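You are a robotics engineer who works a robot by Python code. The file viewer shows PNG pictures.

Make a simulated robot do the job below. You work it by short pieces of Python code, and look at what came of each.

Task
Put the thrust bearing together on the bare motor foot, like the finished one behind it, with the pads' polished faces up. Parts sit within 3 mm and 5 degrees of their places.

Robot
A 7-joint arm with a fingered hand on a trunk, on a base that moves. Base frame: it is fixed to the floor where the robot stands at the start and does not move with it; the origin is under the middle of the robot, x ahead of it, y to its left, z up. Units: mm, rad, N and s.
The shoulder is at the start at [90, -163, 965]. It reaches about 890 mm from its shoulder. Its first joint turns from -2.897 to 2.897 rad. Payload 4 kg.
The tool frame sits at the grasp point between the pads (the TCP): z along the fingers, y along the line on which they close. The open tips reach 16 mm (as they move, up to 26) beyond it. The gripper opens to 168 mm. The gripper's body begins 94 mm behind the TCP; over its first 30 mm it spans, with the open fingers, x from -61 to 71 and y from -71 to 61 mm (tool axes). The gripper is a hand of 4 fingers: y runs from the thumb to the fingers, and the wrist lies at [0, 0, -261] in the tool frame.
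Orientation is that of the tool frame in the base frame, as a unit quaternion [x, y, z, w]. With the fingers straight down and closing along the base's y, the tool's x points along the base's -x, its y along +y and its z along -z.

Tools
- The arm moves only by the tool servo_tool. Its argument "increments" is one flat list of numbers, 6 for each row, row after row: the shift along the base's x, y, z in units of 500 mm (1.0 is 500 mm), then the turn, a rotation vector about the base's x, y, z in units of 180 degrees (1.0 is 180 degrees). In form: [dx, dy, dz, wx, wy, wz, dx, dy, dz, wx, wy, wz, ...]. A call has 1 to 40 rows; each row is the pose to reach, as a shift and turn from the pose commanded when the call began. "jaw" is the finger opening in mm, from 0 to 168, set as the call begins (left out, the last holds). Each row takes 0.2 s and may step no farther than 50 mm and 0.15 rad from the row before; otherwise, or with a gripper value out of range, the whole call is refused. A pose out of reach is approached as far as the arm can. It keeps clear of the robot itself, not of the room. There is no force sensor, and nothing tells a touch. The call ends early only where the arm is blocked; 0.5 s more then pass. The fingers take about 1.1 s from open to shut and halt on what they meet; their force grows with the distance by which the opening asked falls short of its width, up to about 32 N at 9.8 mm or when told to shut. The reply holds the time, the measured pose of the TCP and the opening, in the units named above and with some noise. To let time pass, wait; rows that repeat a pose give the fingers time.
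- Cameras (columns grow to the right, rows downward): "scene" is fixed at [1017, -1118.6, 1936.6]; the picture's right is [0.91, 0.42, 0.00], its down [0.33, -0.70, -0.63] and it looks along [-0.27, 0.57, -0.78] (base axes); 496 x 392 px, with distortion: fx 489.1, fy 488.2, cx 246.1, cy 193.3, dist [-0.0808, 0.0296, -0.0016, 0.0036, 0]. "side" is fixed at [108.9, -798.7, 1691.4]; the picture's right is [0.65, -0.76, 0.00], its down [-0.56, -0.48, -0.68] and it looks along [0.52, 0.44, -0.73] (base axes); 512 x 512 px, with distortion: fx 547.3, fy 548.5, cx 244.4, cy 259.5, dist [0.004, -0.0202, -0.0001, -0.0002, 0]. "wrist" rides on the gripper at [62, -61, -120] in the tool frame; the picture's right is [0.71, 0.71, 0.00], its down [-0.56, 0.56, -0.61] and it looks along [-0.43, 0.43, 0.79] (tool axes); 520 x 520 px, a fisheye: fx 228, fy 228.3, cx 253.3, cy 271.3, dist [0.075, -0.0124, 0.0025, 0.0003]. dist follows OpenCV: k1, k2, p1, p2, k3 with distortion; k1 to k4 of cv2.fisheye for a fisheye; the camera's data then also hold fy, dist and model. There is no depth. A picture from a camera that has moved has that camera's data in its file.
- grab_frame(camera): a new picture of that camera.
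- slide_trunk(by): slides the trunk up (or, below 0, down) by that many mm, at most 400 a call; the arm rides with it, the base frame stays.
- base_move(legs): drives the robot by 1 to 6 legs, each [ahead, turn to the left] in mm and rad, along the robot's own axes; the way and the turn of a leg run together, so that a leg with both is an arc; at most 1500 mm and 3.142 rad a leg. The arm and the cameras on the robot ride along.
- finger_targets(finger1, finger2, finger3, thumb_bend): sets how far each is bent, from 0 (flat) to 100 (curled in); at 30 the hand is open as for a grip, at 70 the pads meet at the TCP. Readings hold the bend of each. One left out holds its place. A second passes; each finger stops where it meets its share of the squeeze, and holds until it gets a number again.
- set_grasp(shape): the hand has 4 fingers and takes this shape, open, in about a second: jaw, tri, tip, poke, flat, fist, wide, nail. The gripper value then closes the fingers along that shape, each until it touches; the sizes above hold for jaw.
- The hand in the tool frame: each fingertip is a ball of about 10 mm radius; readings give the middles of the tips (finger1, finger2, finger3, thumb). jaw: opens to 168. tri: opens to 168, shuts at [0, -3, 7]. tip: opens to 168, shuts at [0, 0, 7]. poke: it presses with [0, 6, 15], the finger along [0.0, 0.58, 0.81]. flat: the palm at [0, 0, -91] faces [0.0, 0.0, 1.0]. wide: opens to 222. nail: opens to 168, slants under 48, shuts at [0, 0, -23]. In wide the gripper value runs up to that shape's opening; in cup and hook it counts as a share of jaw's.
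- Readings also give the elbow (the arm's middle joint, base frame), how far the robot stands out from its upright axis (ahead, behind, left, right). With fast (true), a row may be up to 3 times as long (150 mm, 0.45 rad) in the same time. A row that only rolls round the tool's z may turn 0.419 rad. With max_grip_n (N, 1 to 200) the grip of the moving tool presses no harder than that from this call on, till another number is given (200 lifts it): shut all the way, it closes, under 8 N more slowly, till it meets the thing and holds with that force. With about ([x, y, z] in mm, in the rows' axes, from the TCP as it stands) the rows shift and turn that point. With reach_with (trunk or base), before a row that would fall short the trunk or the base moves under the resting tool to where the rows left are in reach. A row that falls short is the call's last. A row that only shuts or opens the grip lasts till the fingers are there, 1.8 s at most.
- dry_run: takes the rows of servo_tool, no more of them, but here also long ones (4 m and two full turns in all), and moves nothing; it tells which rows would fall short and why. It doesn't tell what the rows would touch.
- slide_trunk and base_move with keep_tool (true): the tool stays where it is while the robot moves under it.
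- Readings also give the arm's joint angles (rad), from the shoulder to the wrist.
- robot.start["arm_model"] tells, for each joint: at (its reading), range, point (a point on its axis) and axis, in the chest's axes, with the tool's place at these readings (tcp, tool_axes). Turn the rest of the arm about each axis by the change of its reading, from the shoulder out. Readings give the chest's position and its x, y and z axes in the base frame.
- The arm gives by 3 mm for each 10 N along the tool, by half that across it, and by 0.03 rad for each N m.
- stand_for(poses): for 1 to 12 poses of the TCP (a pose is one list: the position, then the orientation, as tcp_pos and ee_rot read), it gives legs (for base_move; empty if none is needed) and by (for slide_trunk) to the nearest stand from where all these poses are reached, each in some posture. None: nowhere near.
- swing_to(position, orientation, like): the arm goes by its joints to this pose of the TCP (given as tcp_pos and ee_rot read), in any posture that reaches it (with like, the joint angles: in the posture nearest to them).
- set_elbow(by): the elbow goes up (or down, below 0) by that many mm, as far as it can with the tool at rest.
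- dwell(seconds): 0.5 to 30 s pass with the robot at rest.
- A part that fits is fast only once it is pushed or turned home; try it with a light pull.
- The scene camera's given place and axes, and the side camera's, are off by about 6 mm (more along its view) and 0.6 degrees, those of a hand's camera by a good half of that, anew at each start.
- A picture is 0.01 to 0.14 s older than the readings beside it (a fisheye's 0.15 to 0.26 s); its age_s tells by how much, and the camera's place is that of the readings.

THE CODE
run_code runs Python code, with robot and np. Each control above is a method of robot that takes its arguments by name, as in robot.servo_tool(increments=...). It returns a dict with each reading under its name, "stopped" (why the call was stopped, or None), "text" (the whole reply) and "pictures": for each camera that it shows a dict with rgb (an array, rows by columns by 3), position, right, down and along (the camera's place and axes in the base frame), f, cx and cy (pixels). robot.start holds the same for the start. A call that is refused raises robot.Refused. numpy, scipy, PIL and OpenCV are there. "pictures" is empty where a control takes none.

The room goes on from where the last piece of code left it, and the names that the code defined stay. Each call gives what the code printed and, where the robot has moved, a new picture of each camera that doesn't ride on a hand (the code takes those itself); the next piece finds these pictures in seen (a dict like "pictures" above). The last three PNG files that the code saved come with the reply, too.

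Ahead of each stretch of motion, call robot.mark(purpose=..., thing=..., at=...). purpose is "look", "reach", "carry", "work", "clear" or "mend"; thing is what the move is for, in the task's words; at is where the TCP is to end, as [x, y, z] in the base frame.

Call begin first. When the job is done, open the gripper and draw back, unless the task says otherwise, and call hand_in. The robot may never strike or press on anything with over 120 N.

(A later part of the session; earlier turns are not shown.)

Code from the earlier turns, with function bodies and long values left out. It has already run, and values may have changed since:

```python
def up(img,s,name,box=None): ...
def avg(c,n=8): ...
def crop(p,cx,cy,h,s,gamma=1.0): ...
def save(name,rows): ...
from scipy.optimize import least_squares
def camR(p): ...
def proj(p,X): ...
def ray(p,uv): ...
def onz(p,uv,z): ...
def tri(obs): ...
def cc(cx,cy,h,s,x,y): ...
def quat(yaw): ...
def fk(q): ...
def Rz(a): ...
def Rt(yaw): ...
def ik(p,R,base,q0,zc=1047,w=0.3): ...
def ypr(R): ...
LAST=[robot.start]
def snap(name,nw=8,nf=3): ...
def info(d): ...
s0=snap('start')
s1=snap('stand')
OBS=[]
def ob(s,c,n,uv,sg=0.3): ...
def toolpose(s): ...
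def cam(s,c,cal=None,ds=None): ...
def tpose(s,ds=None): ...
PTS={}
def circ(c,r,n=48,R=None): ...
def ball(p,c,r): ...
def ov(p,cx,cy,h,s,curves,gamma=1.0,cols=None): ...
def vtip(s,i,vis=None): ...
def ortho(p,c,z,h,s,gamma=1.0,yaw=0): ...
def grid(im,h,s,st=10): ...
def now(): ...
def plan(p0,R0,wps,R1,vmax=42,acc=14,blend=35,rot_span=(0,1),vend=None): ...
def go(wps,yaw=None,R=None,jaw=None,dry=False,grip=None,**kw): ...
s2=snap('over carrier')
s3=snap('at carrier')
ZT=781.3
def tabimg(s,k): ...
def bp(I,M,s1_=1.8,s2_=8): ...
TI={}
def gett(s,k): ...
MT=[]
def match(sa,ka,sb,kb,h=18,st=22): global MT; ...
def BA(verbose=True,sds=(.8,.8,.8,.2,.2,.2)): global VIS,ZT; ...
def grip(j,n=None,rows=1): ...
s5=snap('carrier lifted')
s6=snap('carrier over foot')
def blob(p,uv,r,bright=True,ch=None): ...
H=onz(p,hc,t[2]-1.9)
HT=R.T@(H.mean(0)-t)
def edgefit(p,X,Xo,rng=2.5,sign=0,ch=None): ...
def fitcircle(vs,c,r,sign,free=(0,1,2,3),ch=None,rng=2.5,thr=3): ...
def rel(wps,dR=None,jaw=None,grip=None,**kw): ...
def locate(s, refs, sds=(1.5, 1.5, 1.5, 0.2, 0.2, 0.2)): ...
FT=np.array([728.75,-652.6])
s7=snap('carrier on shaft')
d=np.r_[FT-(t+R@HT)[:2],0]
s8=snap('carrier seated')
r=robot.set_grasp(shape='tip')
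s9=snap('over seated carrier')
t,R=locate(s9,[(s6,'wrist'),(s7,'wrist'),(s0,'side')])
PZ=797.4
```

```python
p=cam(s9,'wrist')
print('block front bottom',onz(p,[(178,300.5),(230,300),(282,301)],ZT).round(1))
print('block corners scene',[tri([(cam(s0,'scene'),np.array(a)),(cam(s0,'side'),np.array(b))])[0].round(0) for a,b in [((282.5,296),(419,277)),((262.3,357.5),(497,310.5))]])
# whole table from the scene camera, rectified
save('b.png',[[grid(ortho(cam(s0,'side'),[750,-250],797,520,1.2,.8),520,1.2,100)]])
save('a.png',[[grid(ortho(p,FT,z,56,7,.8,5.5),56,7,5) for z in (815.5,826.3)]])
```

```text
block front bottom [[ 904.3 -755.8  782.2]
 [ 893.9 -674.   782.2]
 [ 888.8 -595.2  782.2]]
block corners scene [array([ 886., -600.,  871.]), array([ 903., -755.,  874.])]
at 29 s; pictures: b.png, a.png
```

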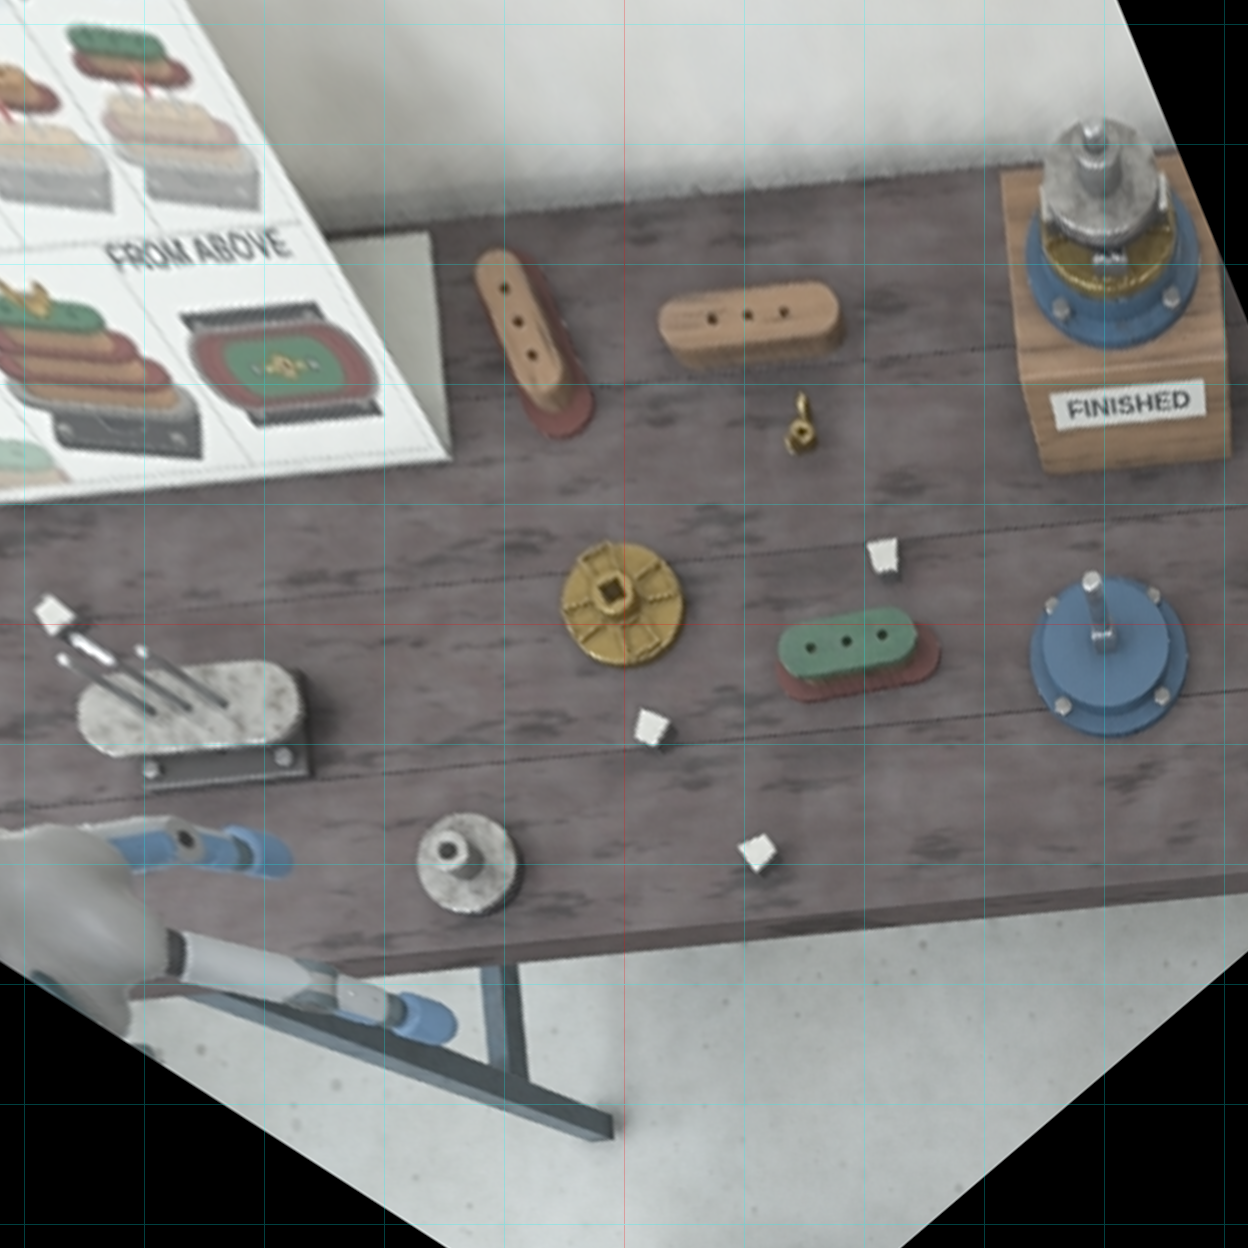

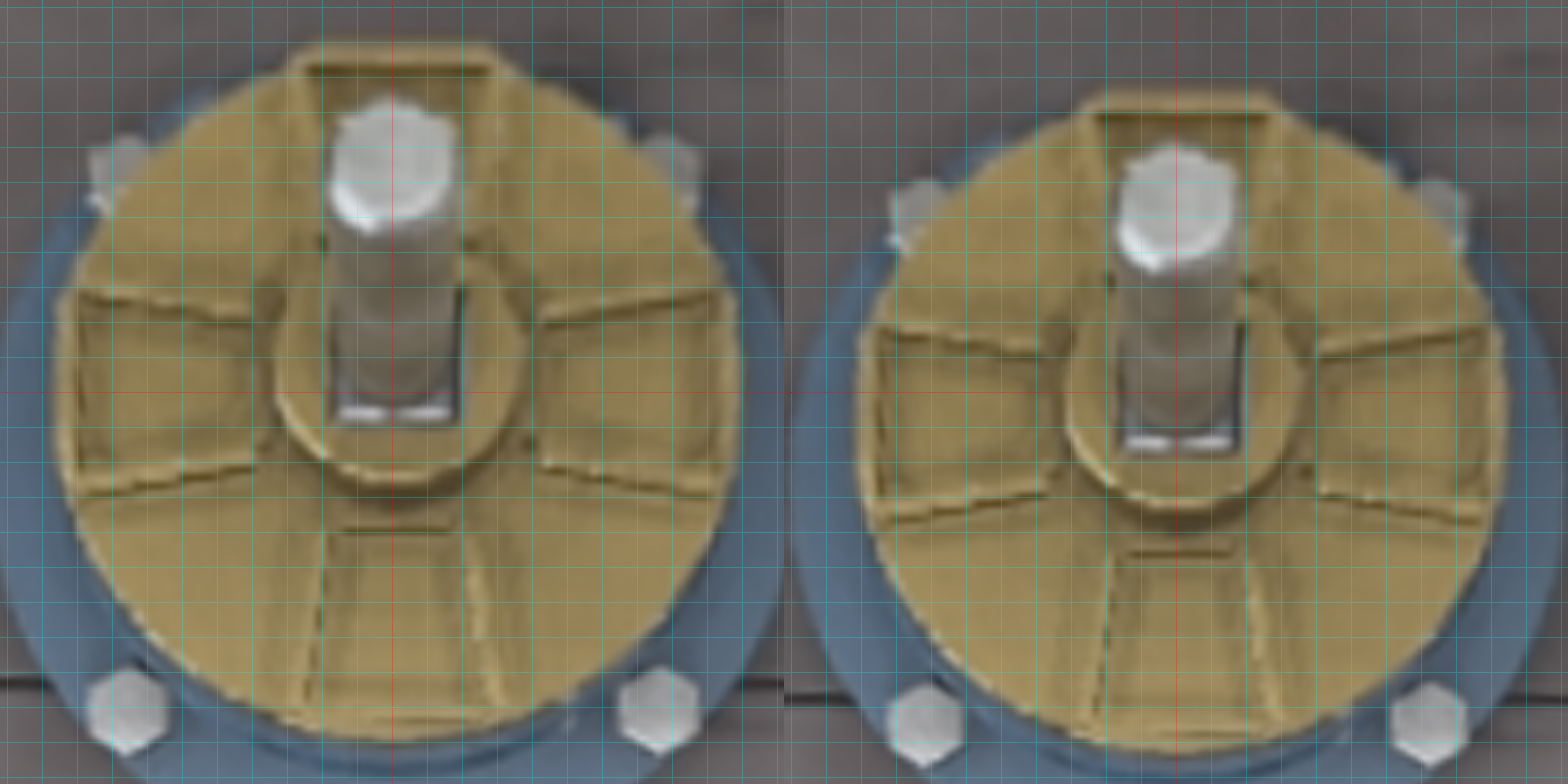

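```python
def segfit(views,model,x0,free,rng=2.0,thr=2.5,iters=3,quiet=False):
    # views: list of (camera, list of (edge index, sign, u0, u1)); model(x) -> list of (points(u), outward direction)
    x=np.array(x0,float);free=list(free)
    for it in range(iters):
        D=[];E=model(x)
        for p,es in views:
            for k,sign,u0,u1 in es:
                L=np.linalg.norm(np.diff(proj(p,E[k](np.linspace(u0,u1,9))[0]),axis=0),axis=1).sum();u=np.linspace(u0,u1,max(4,int(L)))
                X,N=E[k](u);e,nn,g=edgefit(p,X,X+N,rng,sign);ok=g>thr
                if ok.any(): D.append((p,k,u[ok],e[ok],nn[ok]))
        def f(y,sep=False):
            z=x.copy();z[free]=y;E=model(z);r=[((proj(p,E[k](u)[0])-e)*nn).sum(1) for p,k,u,e,nn in D]
            return r if sep else np.concatenate(r)
        so=least_squares(f,x[free],loss='cauchy',f_scale=.25);x[free]=so.x
    if not quiet: print('fit',x.round(2),'res',[(d[1],len(r),round(float(np.median(r)),2)) for d,r in zip(D,f(so.x,True))])
    return x
def line(A,B,N):
    return lambda u:(A+np.asarray(u)[:,None]*(B-A),np.tile(N,(len(u),1)))
def trap(c,R,r0,r1,w0,w1):
    P_=np.array([[r1,-w1,0],[r1,w1,0],[r0,w0,0],[r0,-w0,0]])@R.T+c
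    Ns=np.array([[1,0,0],[0,1,0],[-1,0,0],[0,-1,0.]])@R.T
    return [line(P_[i],P_[(i+1)%4],Ns[i]) for i in range(4)]
def arc(c,r,R=np.eye(3)):
    def g(u):
        a=np.radians(np.asarray(u));U=np.c_[np.cos(a),np.sin(a),0*a]@R.T;return c+r*U,U
    return g
def carmodel(x): # cx,cy,zbottom,yaw, hubtop, hubr, walltop, r0,r1,w0,w1, disctop, discr
    c=np.array(x[:3]);E=[]
    for k in range(4): E+=trap(c+[0,0,x[6]],Rz(x[3]+90*k),*x[7:11])
    return E+[arc(c+[0,0,x[4]],x[5],Rz(x[3])),arc(c+[0,0,x[11]],x[12],Rz(x[3]))]
def curves(E,idx=None):
    return [E[k](np.linspace(0,1,12) if k<16 else np.linspace(0,360,80))[0] for k in (idx if idx is not None else range(len(E)))]
xc=np.array([771.4,-244.2,ZT,26.7,22.25,17,11.5,20,46,8.8,13.4,8,49])
V=[(cam(s2,'wrist'),[(0,1,.15,.85),(10,-1,.2,.8),(7,1,.05,.45),(13,1,.55,.95),(16,-1,130,230),(17,-1,120,240)]),
   (cam(s3,'wrist'),[(0,1,.15,.85),(10,-1,.2,.8),(4,1,.05,.6),(12,1,.4,.95),(7,1,.1,.9),(13,1,.1,.9),(16,-1,100,260),(17,-1,135,225)]),
   (cam(s0,'scene'),[(16,-1,-140,20),(17,-1,-140,20)]),(cam(s0,'side'),[(16,-1,130,250)])]
xc=segfit(V,carmodel,xc,[0,1,3,4,5,6,7,8,9,10,11,12],rng=1.6)
xf=xc.copy();xf[:4]=[729.2,-653.4,803.8,5.5]
V9=[(cam(s9,'wrist'),[(0,1,.05,.95),(10,-1,.2,.8),(4,1,.1,.9),(12,1,.1,.9),(7,1,.1,.9),(13,1,.1,.9),(16,-1,120,240),(17,-1,110,250)]),(cam(s9,'scene'),[(17,-1,-140,20)])]
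xf=segfit(V9,carmodel,xf,[0,1,2,3],rng=1.6)
save('a.png',[[ov(cam(s3,'wrist'),252,238,75,5.4,curves(carmodel(xc)),.8),ov(cam(s9,'wrist'),254,202,54,7.5,curves(carmodel(xf)),.8)]])
```

```text
fit [ 771.55 -244.16  782.25   26.4    21.31   16.89   12.17   21.72   45.82
    9.42   13.33    8.09   49.77] res [(0, 18, 0.04), (10, 13, 0.1), (7, 10, -0.09), (13, 10, 0.08), (16, 34, -0.11), (17, 111, 0.1), (0, 23, 0.01), (10, 18, 0.01), (4, 17, 0.33), (12, 17, -0.47), (7, 25, 0.07), (13, 26, 0.0), (16, 67, 0.1), (17, 124, 0.0), (16, 14, -0.09), (17, 42, 0.01), (16, 14, -0.29)]
fit [ 729.39 -653.1   804.32    5.64   21.31   16.89   12.17   21.72   45.82
    9.42   13.33    8.09   49.77] res [(0, 22, 0.16), (10, 12, -0.32), (4, 20, 0.09), (12, 20, -0.23), (7, 19, -0.13), (13, 19, -0.13), (16, 38, -0.28), (17, 127, -0.0), (17, 46, 0.11)]
at 29 s; pictures: a.png
```

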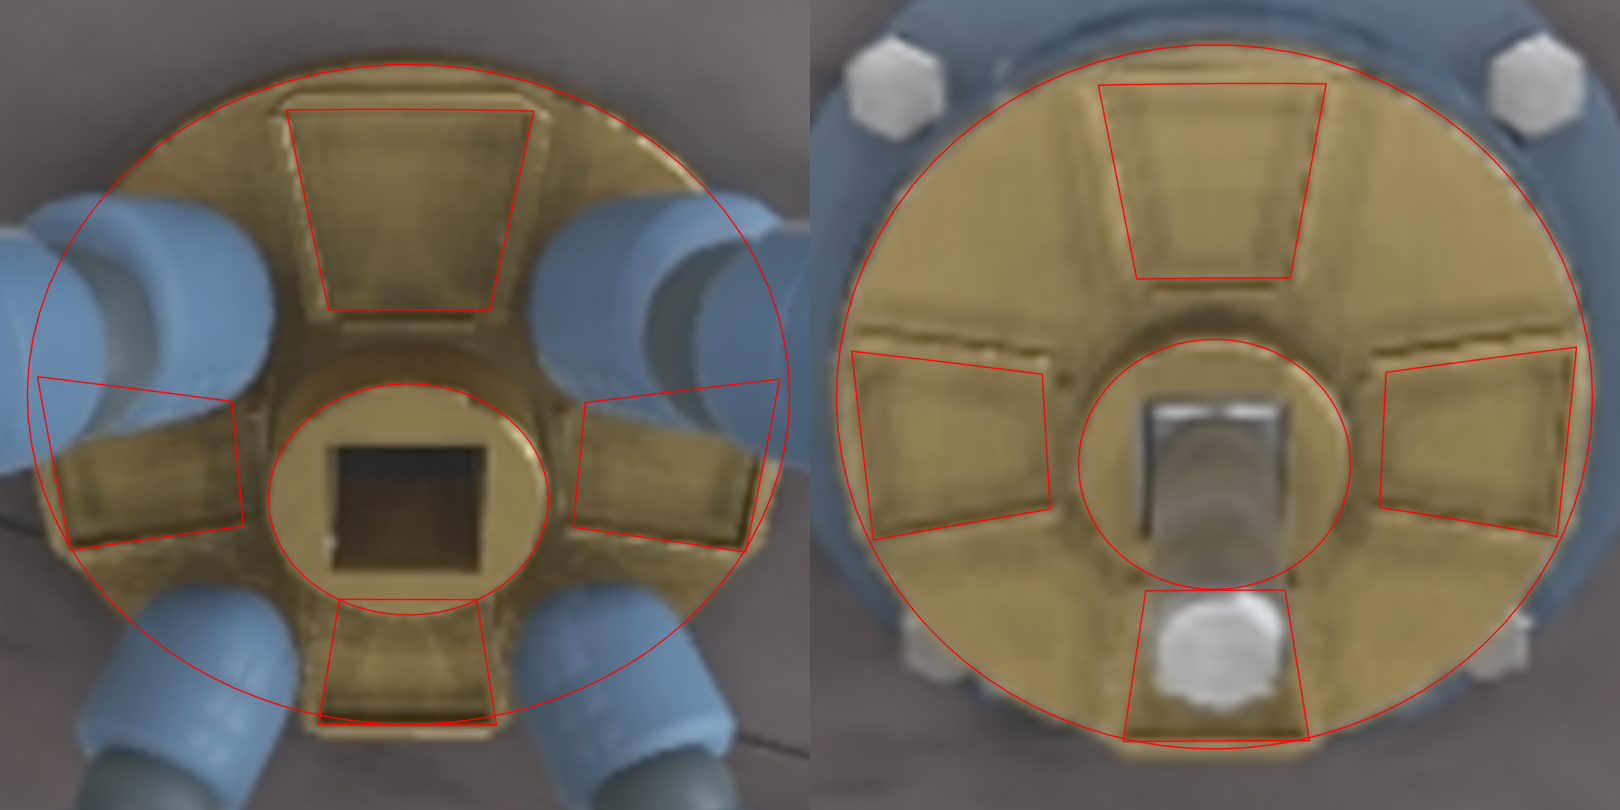

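```python
CC=xf[:2].copy();CY=xf[3];ZFLOOR=812.3
def pocket(k): a=CY+90*k;return CC+33*np.array([np.cos(np.radians(a)),np.sin(np.radians(a))]),a
def padmodel(x,R=None): # cx,cy,ztop,theta,halflen,w0,w1
    return trap(np.array(x[:3]),Rz(x[3]) if R is None else R,-x[4],x[4],x[5],x[6])
ALL=[(k,-1,.15,.85) for k in range(4)]
pd2=segfit([(cam(s2,'wrist'),ALL),(cam(s3,'wrist'),ALL),(cam(s5,'wrist'),ALL)],padmodel,[662.9,-271.9,797.4,-22,12,8.4,12.5],range(7))
pd3=segfit([(cam(s2,'wrist'),ALL),(cam(s0,'side'),ALL)],padmodel,[806.7,-467,pd2[2],10.5,*pd2[4:]],[0,1,3])
pd1=segfit([(cam(s1,'wrist'),ALL),(cam(s0,'side'),ALL)],padmodel,[560.2,-362.1,pd2[2],127,*pd2[4:]],[0,1,3])
pd4=segfit([(cam(s0,'scene'),ALL),(cam(s0,'side'),ALL)],padmodel,[757.7,225.4,pd2[2],-137,*pd2[4:]],[0,1,3])
def move(s,wps,yaw=None,level=True,**kw):
    t,R=tpose(s);R1=Rt(yaw if yaw is not None else ypr(R)[2]) if level else R
    return rel([np.array(w,float)-t for w in wps],R1@R.T,**kw)
robot.mark(purpose='reach',thing='first pad of the thrust bearing',at=[807,-467,801])
move(s9,[[795,-495,900],[pd3[0],pd3[1],835]],yaw=pd3[3],jaw=44,grip=10,blend=45,vmax=36,acc=12,rot_span=(0,.9))
s10=snap('over pad3');info(s10)
t,R=locate(s10,[(s2,'wrist'),(s6,'wrist'),(s0,'side'),(s0,'scene')])
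up(s10['wrist']['rgb'],2,'w.png')
```

```text
fit [ 662.82 -272.01  798.09  -22.07   11.88    8.46   12.43] res [(0, 23, -0.02), (1, 21, 0.11), (2, 15, 0.08), (3, 22, -0.09), (0, 35, 0.07), (1, 32, -0.07), (2, 24, 0.1), (3, 33, 0.01), (0, 28, -0.02), (1, 26, -0.03), (2, 19, -0.11), (3, 27, -0.02)]
fit [ 806.16 -466.52  798.09    9.56   11.88    8.46   12.43] res [(0, 11, -0.09), (1, 16, -0.24), (2, 7, -0.11), (3, 15, -0.36), (0, 8, -0.04), (1, 6, 0.02), (2, 5, -0.31), (3, 6, -0.33)]
fit [ 560.34 -362.68  798.09  126.33   11.88    8.46   12.43] res [(0, 9, -0.2), (1, 9, -0.1), (2, 6, -0.04), (3, 9, -0.01), (0, 7, -0.22), (1, 8, -0.46), (2, 5, -0.19), (3, 8, -0.29)]
fit [ 758.66  225.95  798.09 -137.4    11.88    8.46   12.43] res [(0, 4, 0.22), (1, 4, 0.02), (2, 4, -0.46), (3, 4, -0.9), (0, 6, -0.68), (1, 4, -0.06), (2, 4, 0.04), (3, 4, 0.01)]
rows 10 stopped None t 31.6 | read [804.2, -465.2, 836.1] gap 41.8
over pad3 pos [ 804.2 -465.2  836.1] rpy [-0.08  0.35  9.76] gap 41.8 cam in tool [  61.1  -63.6 -119.7] 
 ft [[121.9, -0.4, -10.6], [0.1, 27.3, 4.6], [-121.5, 0.2, -12.0], [0.0, -29.1, 6.6]] bend [7.0, 62.0, 7.0, 60.0] 
 q [0.651, -0.133, 0.695, 1.466, 0.009, 0.984, -2.15] base [184.8, -207.3, 0.113] chest [186.9, -207.0, 1046.7]
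locate over pad3 n [15, 12, 45, 38] ds [-0.52  1.45 -0.8  -0.08 -0.01 -0.11] sd [0.08 0.16 0.09 0.05 0.04 0.03] 
   tool [ 805.06 -466.15  835.02] [-0.17  0.37  9.62] read [ 804.2 -465.2  836.1]
at 32 s; pictures: scene, side, w.png
```

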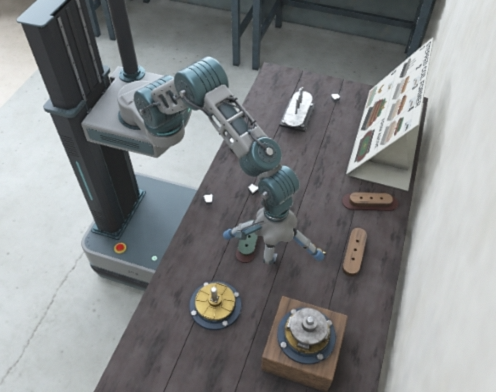

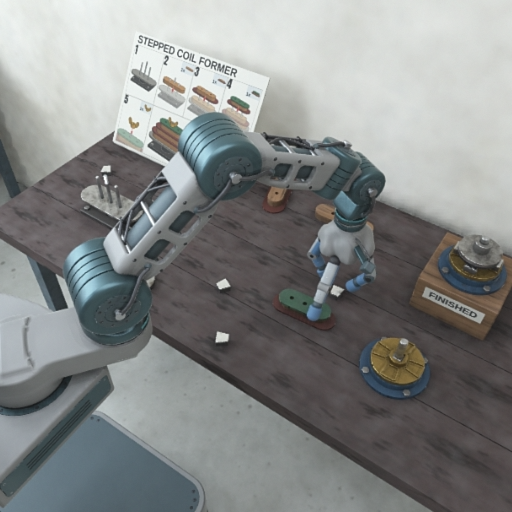

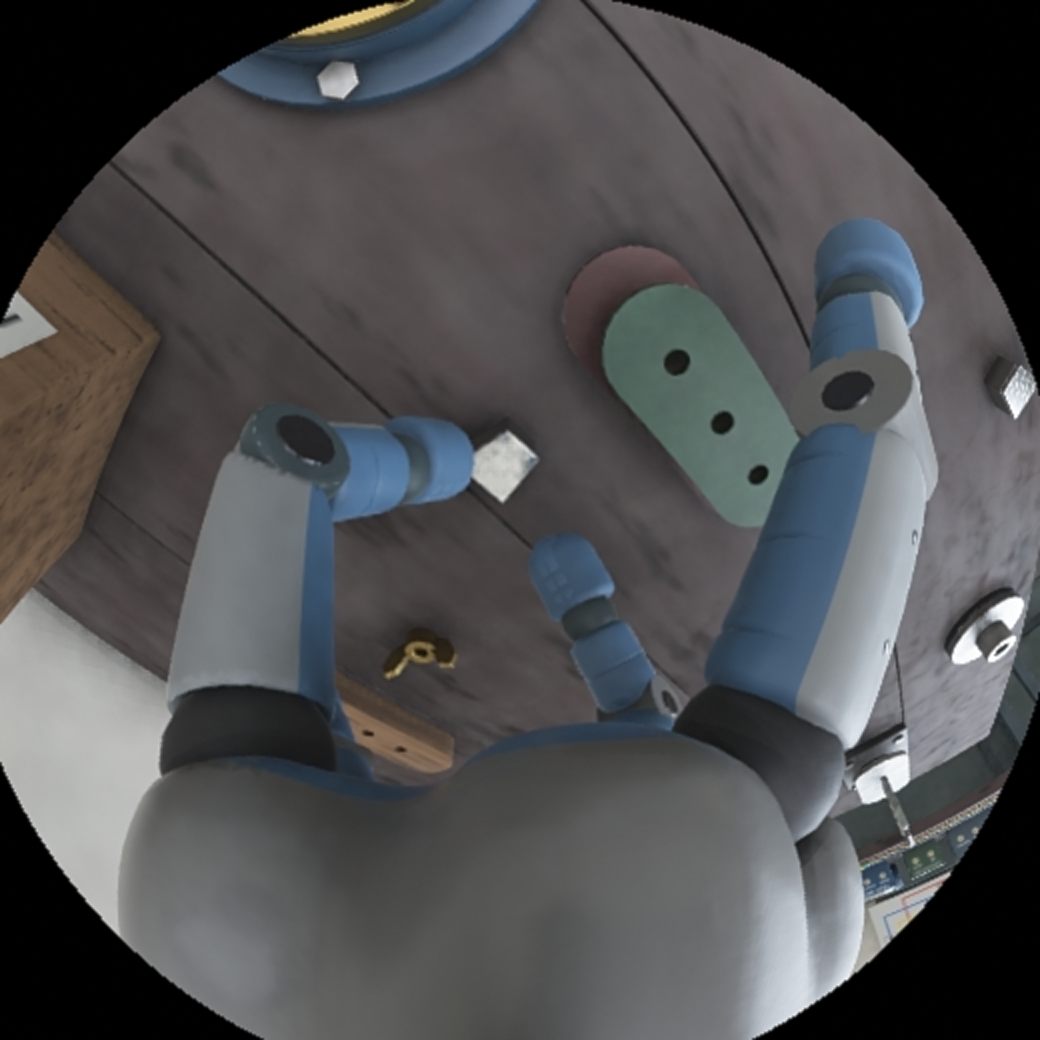

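```python
p=cam(s10,'wrist')
pd3=segfit([(p,[(0,-1,.35,.85),(1,-1,.15,.85),(2,-1,.15,.85),(3,-1,.15,.6)])],padmodel,pd3,[0,1,3])
im0=ov(p,252,235,35,10,curves(padmodel(pd3)),.8)
move(s10,[[pd3[0],pd3[1],820],[pd3[0],pd3[1],801]],yaw=pd3[3],vmax=14,acc=6,vend=3,blend=8,rot_span=(0,.6))
s11=snap('at pad3');info(s11)
t,R=locate(s11,[(s10,'wrist'),(s0,'side'),(s0,'scene')])
p=cam(s11,'wrist')
save('a.png',[[im0,ov(p,252,260,50,7,curves(padmodel(pd3))+[ball(p,t+R@f,9.5) for f in s11['ft'][[1,3]]],.8)]])
```

```text
fit [ 805.81 -466.73  798.09    8.78   11.88    8.46   12.43] res [(0, 14, -0.48), (1, 19, -0.02), (2, 14, -0.3), (3, 13, -0.07)]
rows 5 stopped None t 33.0 | read [805.9, -468.5, 803.1] gap 44.0
at pad3 pos [ 805.9 -468.5  803.1] rpy [ 0.11 -0.12  8.95] gap 44.0 cam in tool [  62.3  -61.1 -121.7] 
 ft [[123.6, 0.1, -12.6], [0.9, 31.0, 5.4], [-123.6, -0.3, -13.8], [0.0, -30.6, 6.9]] bend [5.0, 60.0, 5.0, 60.0] 
 q [0.656, -0.127, 0.757, 1.48, -0.003, 0.902, -2.142] base [184.8, -207.3, 0.113] chest [186.8, -207.0, 1046.7]
locate at pad3 n [47, 32, 21] ds [ 0.48 -0.34 -0.7   0.08 -0.   -0.05] sd [0.07 0.12 0.08 0.06 0.03 0.04] 
   tool [ 805.96 -469.3   803.91] [-0.03 -0.13  9.03] read [ 805.9 -468.5  803.1]
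at 33 s; pictures: scene, side, a.png
```

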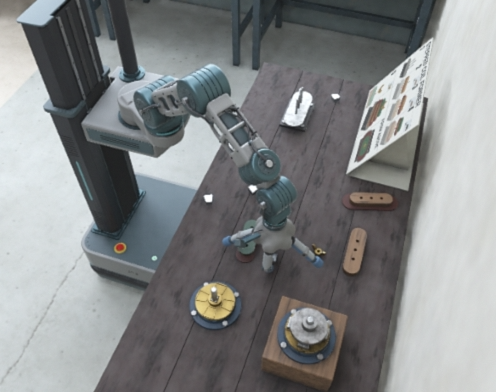

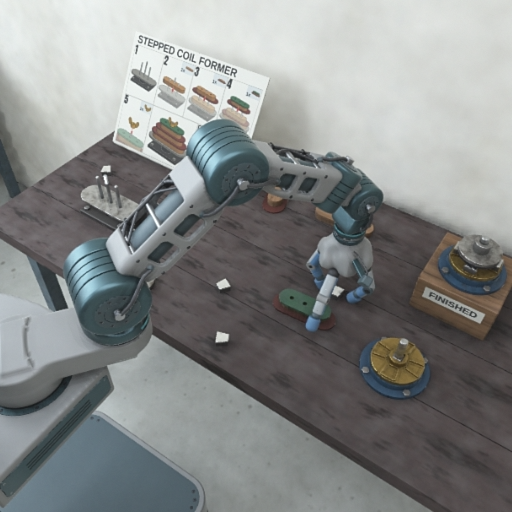

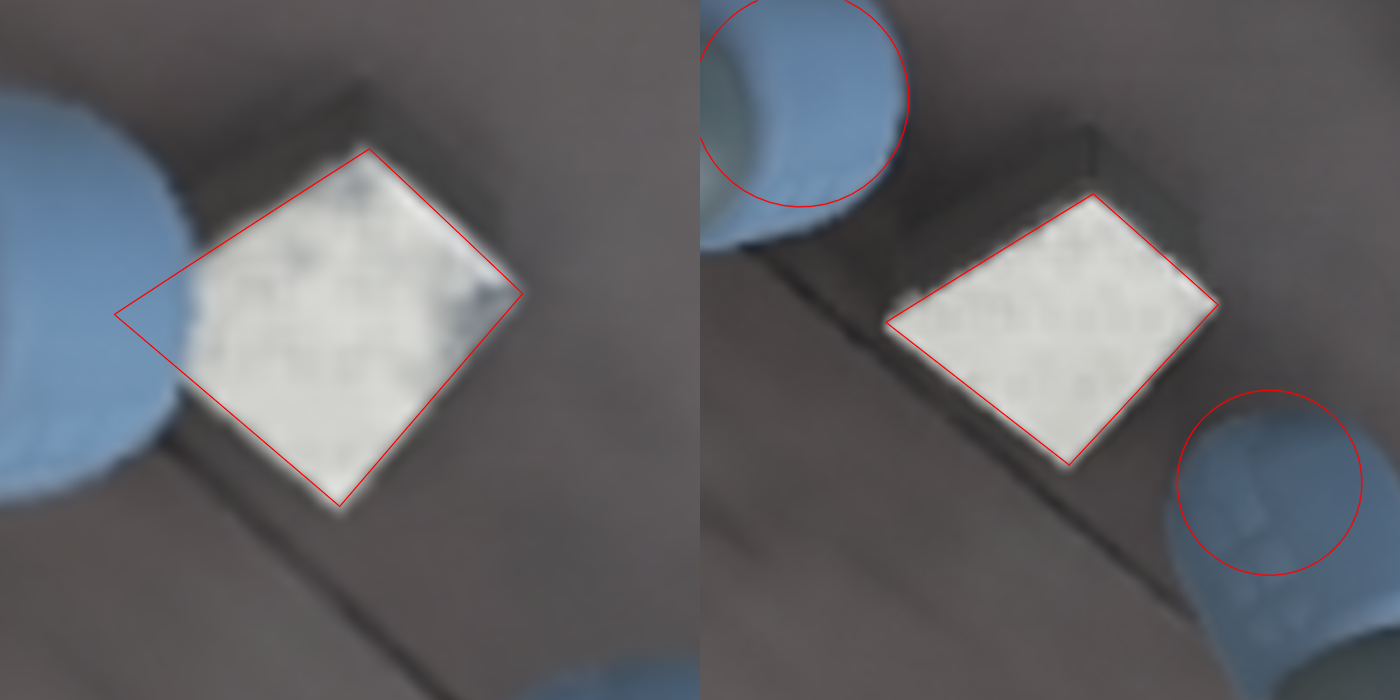

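```python
rel([[pd3[0]-t[0],pd3[1]-t[1],800.6-t[2]]],vmax=3,acc=2)
s12=snap('at pad3 b');info(s12)
t,R=locate(s12,[(s10,'wrist'),(s11,'wrist'),(s0,'side'),(s0,'scene')])
p=cam(s12,'wrist')
x=segfit([(p,ALL)],padmodel,pd3,[0,1,3]);print('pad in tool',R.T@(x[:3]-t))
```

```text
rows 2 stopped None t 33.8 | read [803.9, -464.8, 800.4] gap 44.0
at pad3 b pos [ 803.9 -464.8  800.4] rpy [ 0.11 -0.12  8.95] gap 44.0 cam in tool [  60.7  -61.  -118.2] 
 ft [[123.6, 0.1, -12.6], [0.9, 31.0, 5.4], [-123.6, -0.3, -13.8], [0.0, -30.6, 6.9]] bend [5.0, 60.0, 5.0, 60.0] 
 q [0.651, -0.131, 0.757, 1.496, -0.002, 0.885, -2.135] base [184.8, -207.3, 0.113] chest [186.9, -207.0, 1046.7]
locate at pad3 b n [45, 52, 33, 21] ds [ 0.03 -0.24  0.64  0.03  0.04 -0.03] sd [0.05 0.09 0.07 0.04 0.02 0.03] 
   tool [ 805.2  -465.25  799.07] [-0.08 -0.1   8.99] read [ 803.9 -464.8  800.4]
fit [ 806.03 -466.62  798.09    8.52   11.88    8.46   12.43] res [(0, 24, -0.37), (1, 22, -0.07), (2, 17, -0.33), (3, 25, -0.08)]
pad in tool [-0.60607193 -1.48304112  0.98534863]
at 34 s; pictures: scene, side
```

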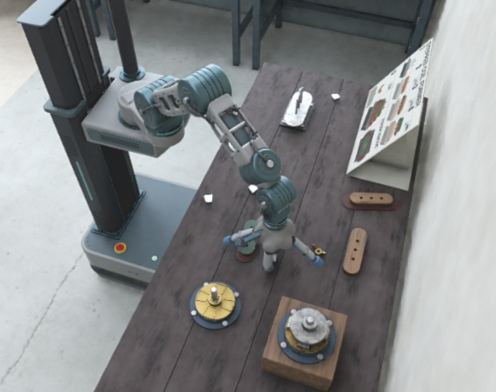

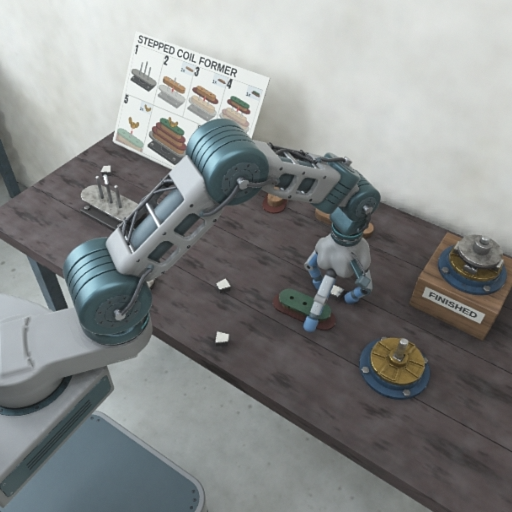

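```python
r=robot.finger_targets(finger2=70,thumb_bend=70,finger3=22);LAST[0]=r;print(r['text'])
s13=snap('pad3 gripped');info(s13)
t,R=locate(s13,[(s10,'wrist'),(s11,'wrist'),(s12,'wrist')])
p=cam(s13,'wrist')
save('a.png',[[crop(s12['wrist'],252,260,50,7,.7),ov(p,252,260,50,7,curves(padmodel(x))+[ball(p,t+R@f,9.5) for f in s13['ft'][[1,3]]],.7)]])
```

```text
time_s: 35.1
tcp_pos: [804.8, -464.6, 800.2]
ee_rot: [-0.078, 0.997, -0.002, 0.002]
finger_gap: 112.1
shape: fingers
bend: [5.0, 63.0, 12.0, 68.0]
fingertips: [[123.6, 0.1, -12.6], [0.3, 23.0, 8.4], [-115.3, 0.3, -4.6], [-0.2, -19.7, 10.7]]
joint angles: [0.653, -0.131, 0.756, 1.496, 0.0, 0.885, -2.136]
elbow: [579.7, -365.1, 1210.3]
trunk travel left (down, up): [-529.0, 61.0]
robot x, y, heading: [184.8, -207.3, 0.113]
stands out: [713.0, 264.0, 267.0, 412.0]
chest position: [187.7, -207.0, 1047.9]
chest axes: [[0.9936, 0.1126, 0.0001], [-0.1126, 0.9936, 0.0001], [-0.0001, -0.0001, 1.0]]
pad3 gripped pos [ 804.8 -464.6  800.2] rpy [-0.25 -0.21  8.95] gap 112.1 cam in tool [  62.   -63.2 -118.7] 
 ft [[123.6, 0.1, -12.6], [0.3, 23.0, 8.4], [-115.3, 0.3, -4.6], [-0.2, -19.7, 10.7]] bend [5.0, 63.0, 12.0, 68.0] 
 q [0.653, -0.131, 0.756, 1.496, 0.0, 0.885, -2.136] base [184.8, -207.3, 0.113] chest [187.7, -207.0, 1047.9]
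locate pad3 gripped n [47, 51, 51] ds [ 0.02  0.56  1.17  0.03 -0.02 -0.01] sd [0.04 0.06 0.05 0.03 0.02 0.02] 
   tool [ 805.06 -466.13  800.  ] [-0.22 -0.21  8.99] read [ 804.8 -464.6  800.2]
at 36 s; pictures: scene, side, a.png
```

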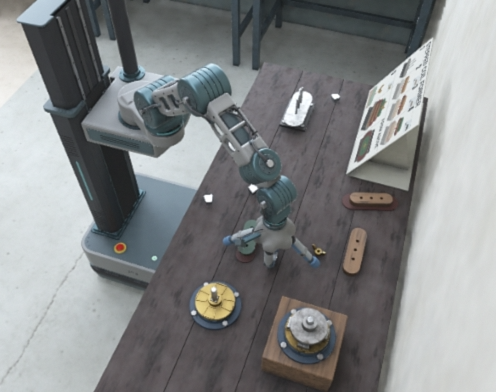

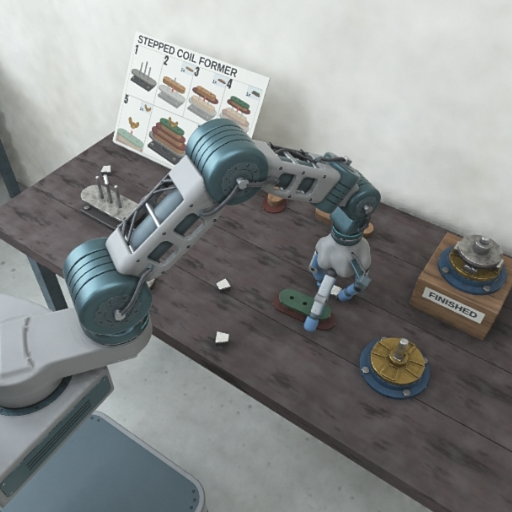

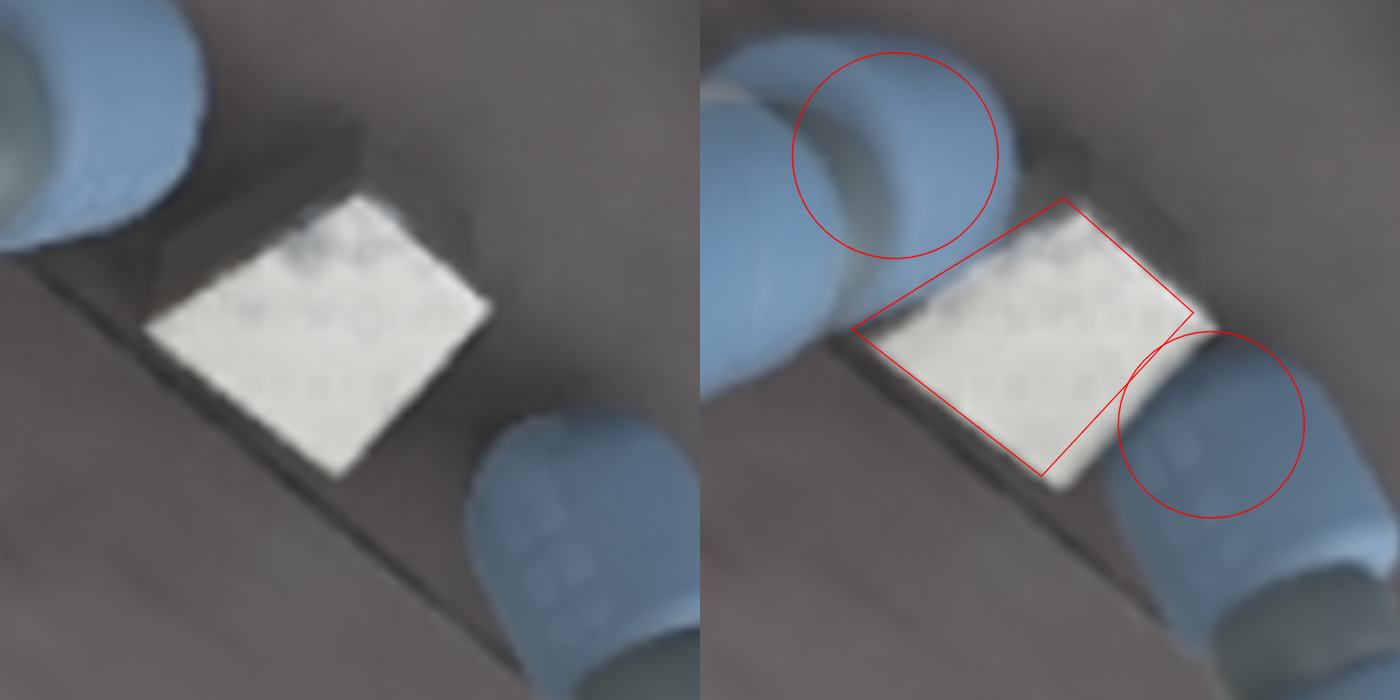

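```python
r=robot.dwell(seconds=0.5);LAST[0]=r;print(r['text'])
s14=snap('pad3 gripped b');t,R=locate(s14,[(s10,'wrist'),(s11,'wrist'),(s12,'wrist')])
p=cam(s14,'wrist')
save('a.png',[[ov(p,252,250,110,5,[ball(p,t+R@f,9.5) for f in s14['ft']],.7)]])
save('b.png',[[crop(s14['side'],338,285,50,7,.7),crop(s14['scene'],278,250,50,7,.7)],[crop(s12['side'],338,285,50,7,.7),crop(s12['scene'],278,250,50,7,.7)]])
```

```text
time_s: 36.0
tcp_pos: [805.4, -464.6, 802.7]
ee_rot: [-0.079, 0.997, -0.001, 0.002]
finger_gap: 110.5
shape: fingers
bend: [5.0, 61.0, 12.0, 69.0]
fingertips: [[123.6, 0.1, -12.6], [0.0, 24.5, 11.2], [-115.3, 0.3, -4.6], [-0.3, -9.6, 5.7]]
joint angles: [0.653, -0.129, 0.756, 1.492, -0.003, 0.89, -2.135]
elbow: [579.8, -365.1, 1211.7]
trunk travel left (down, up): [-529.0, 61.0]
robot x, y, heading: [184.8, -207.3, 0.113]
stands out: [713.0, 264.0, 267.0, 413.0]
chest position: [187.5, -207.0, 1048.0]
chest axes: [[0.9936, 0.1127, 0.0003], [-0.1127, 0.9936, 0.0001], [-0.0003, -0.0001, 1.0]]
locate pad3 gripped b n [46, 49, 50] ds [-0.39  0.92 -0.45 -0.12  0.1  -0.01] sd [0.05 0.06 0.05 0.03 0.02 0.02] 
   tool [ 804.91 -465.68  800.1 ] [-0.07 -0.18  8.99] read [ 805.4 -464.6  802.7]
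at 36 s; pictures: scene, side, a.png, b.png
```

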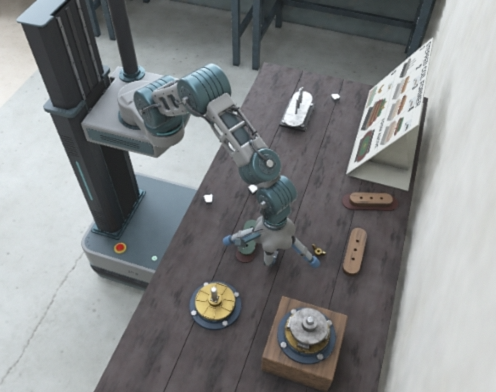

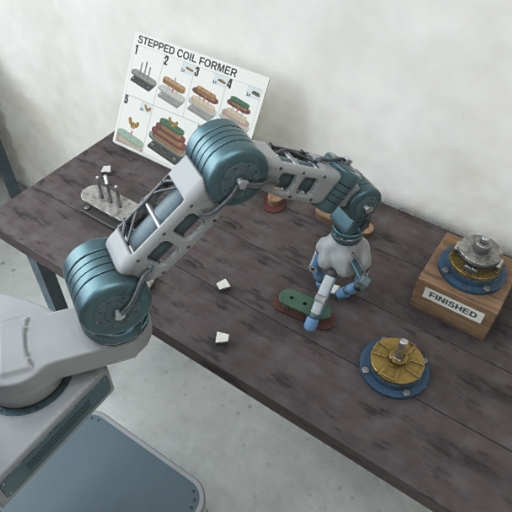

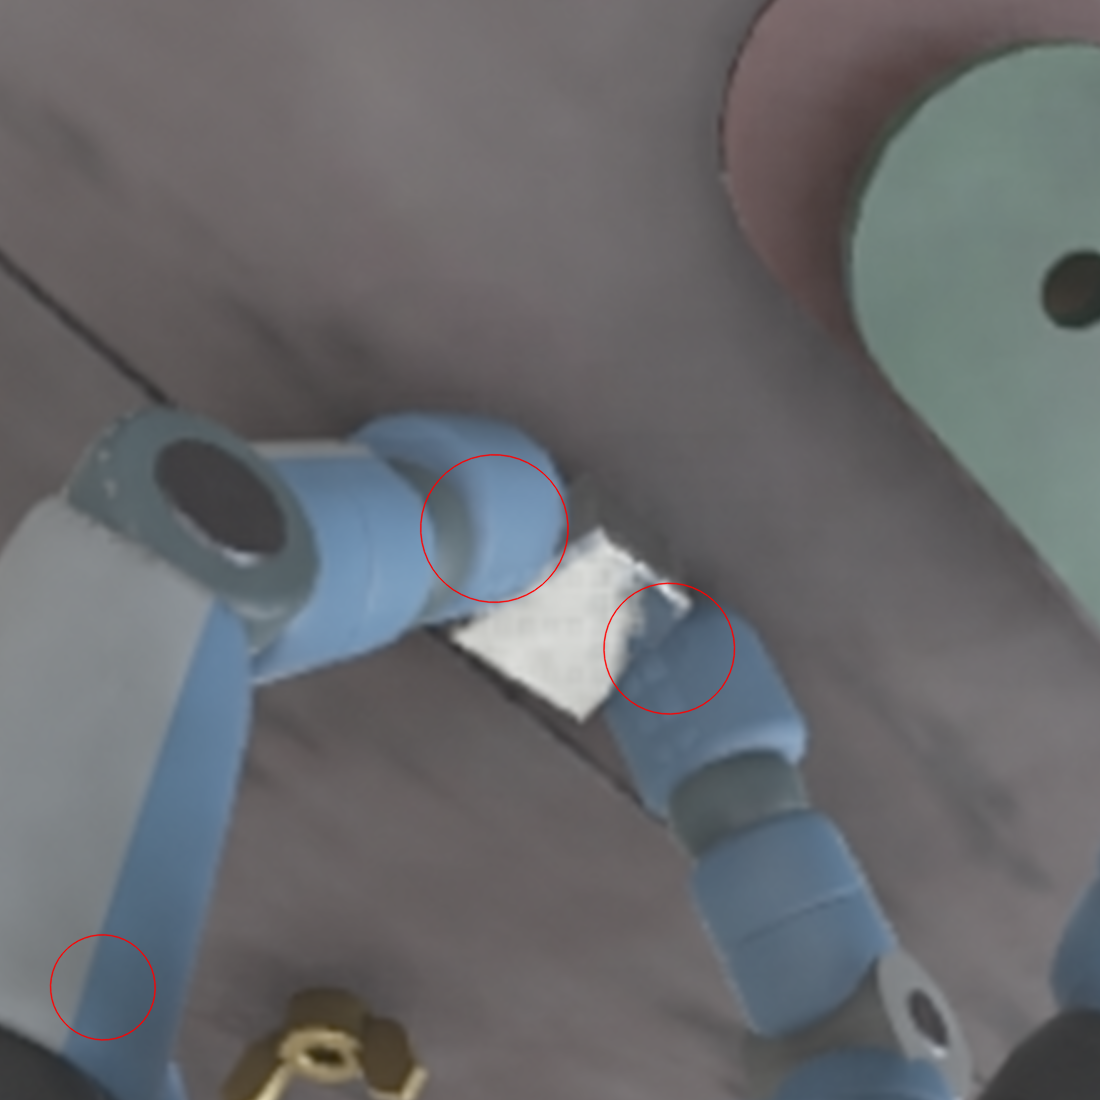

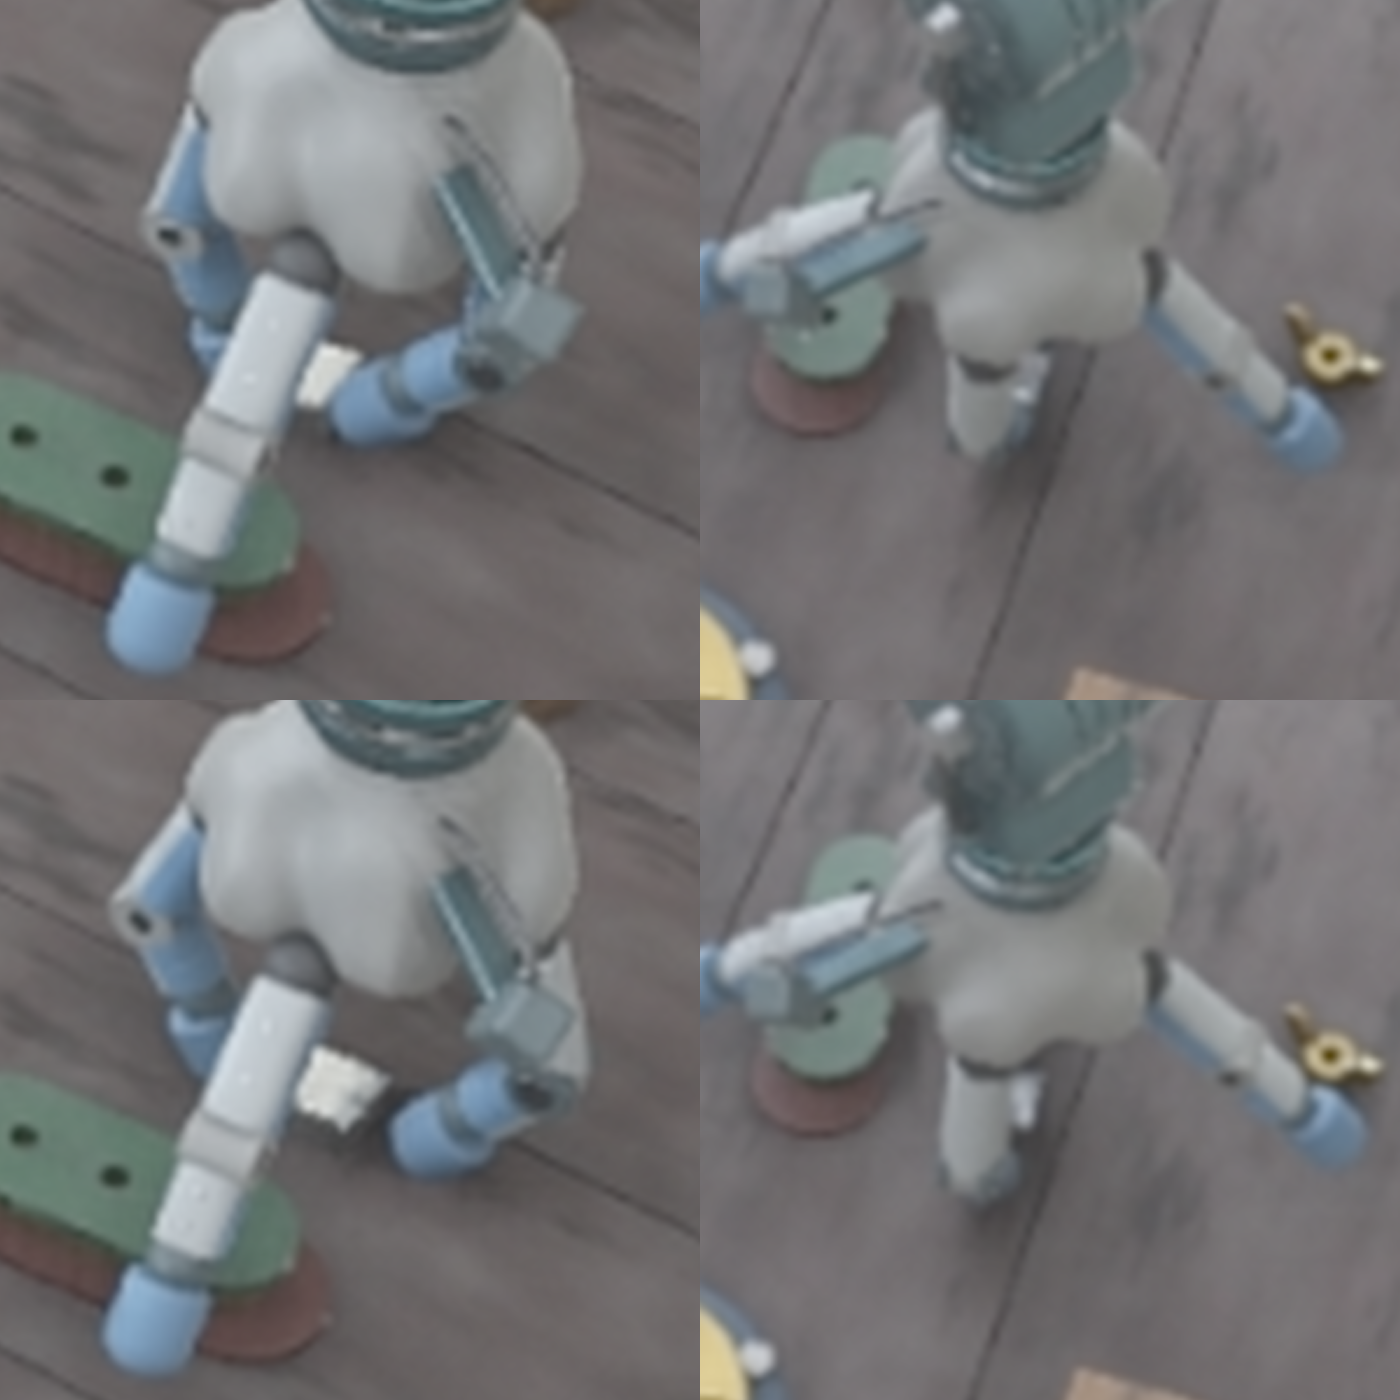

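```python
C4=onz(p,[cc(252,250,110,5,*u) for u in [(450,634),(603,528),(691,603),(582,722)]],798.1);print(C4.round(1),C4.mean(0))
x0=pd3.copy();x0[:2]=C4.mean(0)[:2]
x=segfit([(p,[(0,-1,.15,.85),(1,-1,.05,.3),(2,-1,.4,.9),(3,-1,.03,.25)])],padmodel,x0,[0,1,3]);print('pad in tool',R.T@(x[:3]-t))
robot.mark(purpose='mend',thing='first pad of the thrust bearing',at=[float(round(x[0])),float(round(x[1])),801])
grip(48,10)
rel([[x[0]-805.2,x[1]+465.8,1.5]],vmax=3,acc=2)
s15=snap('at pad3 c');info(s15)
t,R=locate(s15,[(s10,'wrist'),(s11,'wrist'),(s12,'wrist')])
p=cam(s15,'wrist')
x=segfit([(p,ALL)],padmodel,x,[0,1,3]);print('pad in tool',R.T@(x[:3]-t))
save('a.png',[[ov(p,252,260,50,7,curves(padmodel(x))+[ball(p,t+R@f,9.5) for f in s15['ft'][[1,3]]],.7)]])
```

```text
[[ 820.2 -467.2  798.1]
 [ 794.2 -468.8  798.1]
 [ 791.4 -452.5  798.1]
 [ 815.  -444.   798.1]] [ 805.173349   -458.13963687  798.1       ]
fit [ 806.05 -458.41  798.09   11.53   11.88    8.46   12.43] res [(0, 23, -0.01), (1, 7, 0.16), (2, 6, -1.34), (3, 6, 0.2)]
pad in tool [-2.25665805  7.01206533  2.01393592]
grip None 37.8 [805.0, -463.6, 799.7] gap 50.0 [[123.6, 0.1, -12.6], [0.0, 34.1, 5.8], [-124.2, 0.2, -11.8], [0.3, -34.4, 6.9]] [5.0, 58.0, 5.0, 58.0]
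rows 3 stopped None t 38.7 | read [805.3, -457.3, 801.0] gap 49.6
at pad3 c pos [ 805.3 -457.3  801. ] rpy [-0.12 -0.11  9.18] gap 49.6 cam in tool [  61.2  -62.3 -118.8] 
 ft [[123.6, 0.1, -12.6], [0.8, 33.1, 6.4], [-124.2, 0.2, -11.8], [0.3, -34.4, 6.9]] bend [5.0, 59.0, 5.0, 58.0] 
 q [0.644, -0.136, 0.749, 1.508, -0.002, 0.881, -2.122] base [184.8, -207.3, 0.113] chest [187.8, -207.0, 1047.9]
locate at pad3 c n [43, 50, 55] ds [ 0.05 -0.84 -0.73  0.01  0.11  0.02] sd [0.05 0.09 0.06 0.04 0.02 0.03] 
   tool [ 806.94 -459.32  799.25] [-0.08 -0.17  9.01] read [ 805.3 -457.3  801. ]
fit [ 805.78 -458.4   798.09    9.56   11.88    8.46   12.43] res [(0, 24, -0.46), (1, 22, -0.13), (2, 17, -0.39), (3, 25, -0.12)]
pad in tool [1.01290282 1.09202176 1.16539827]
at 39 s; pictures: scene, side, a.png
```

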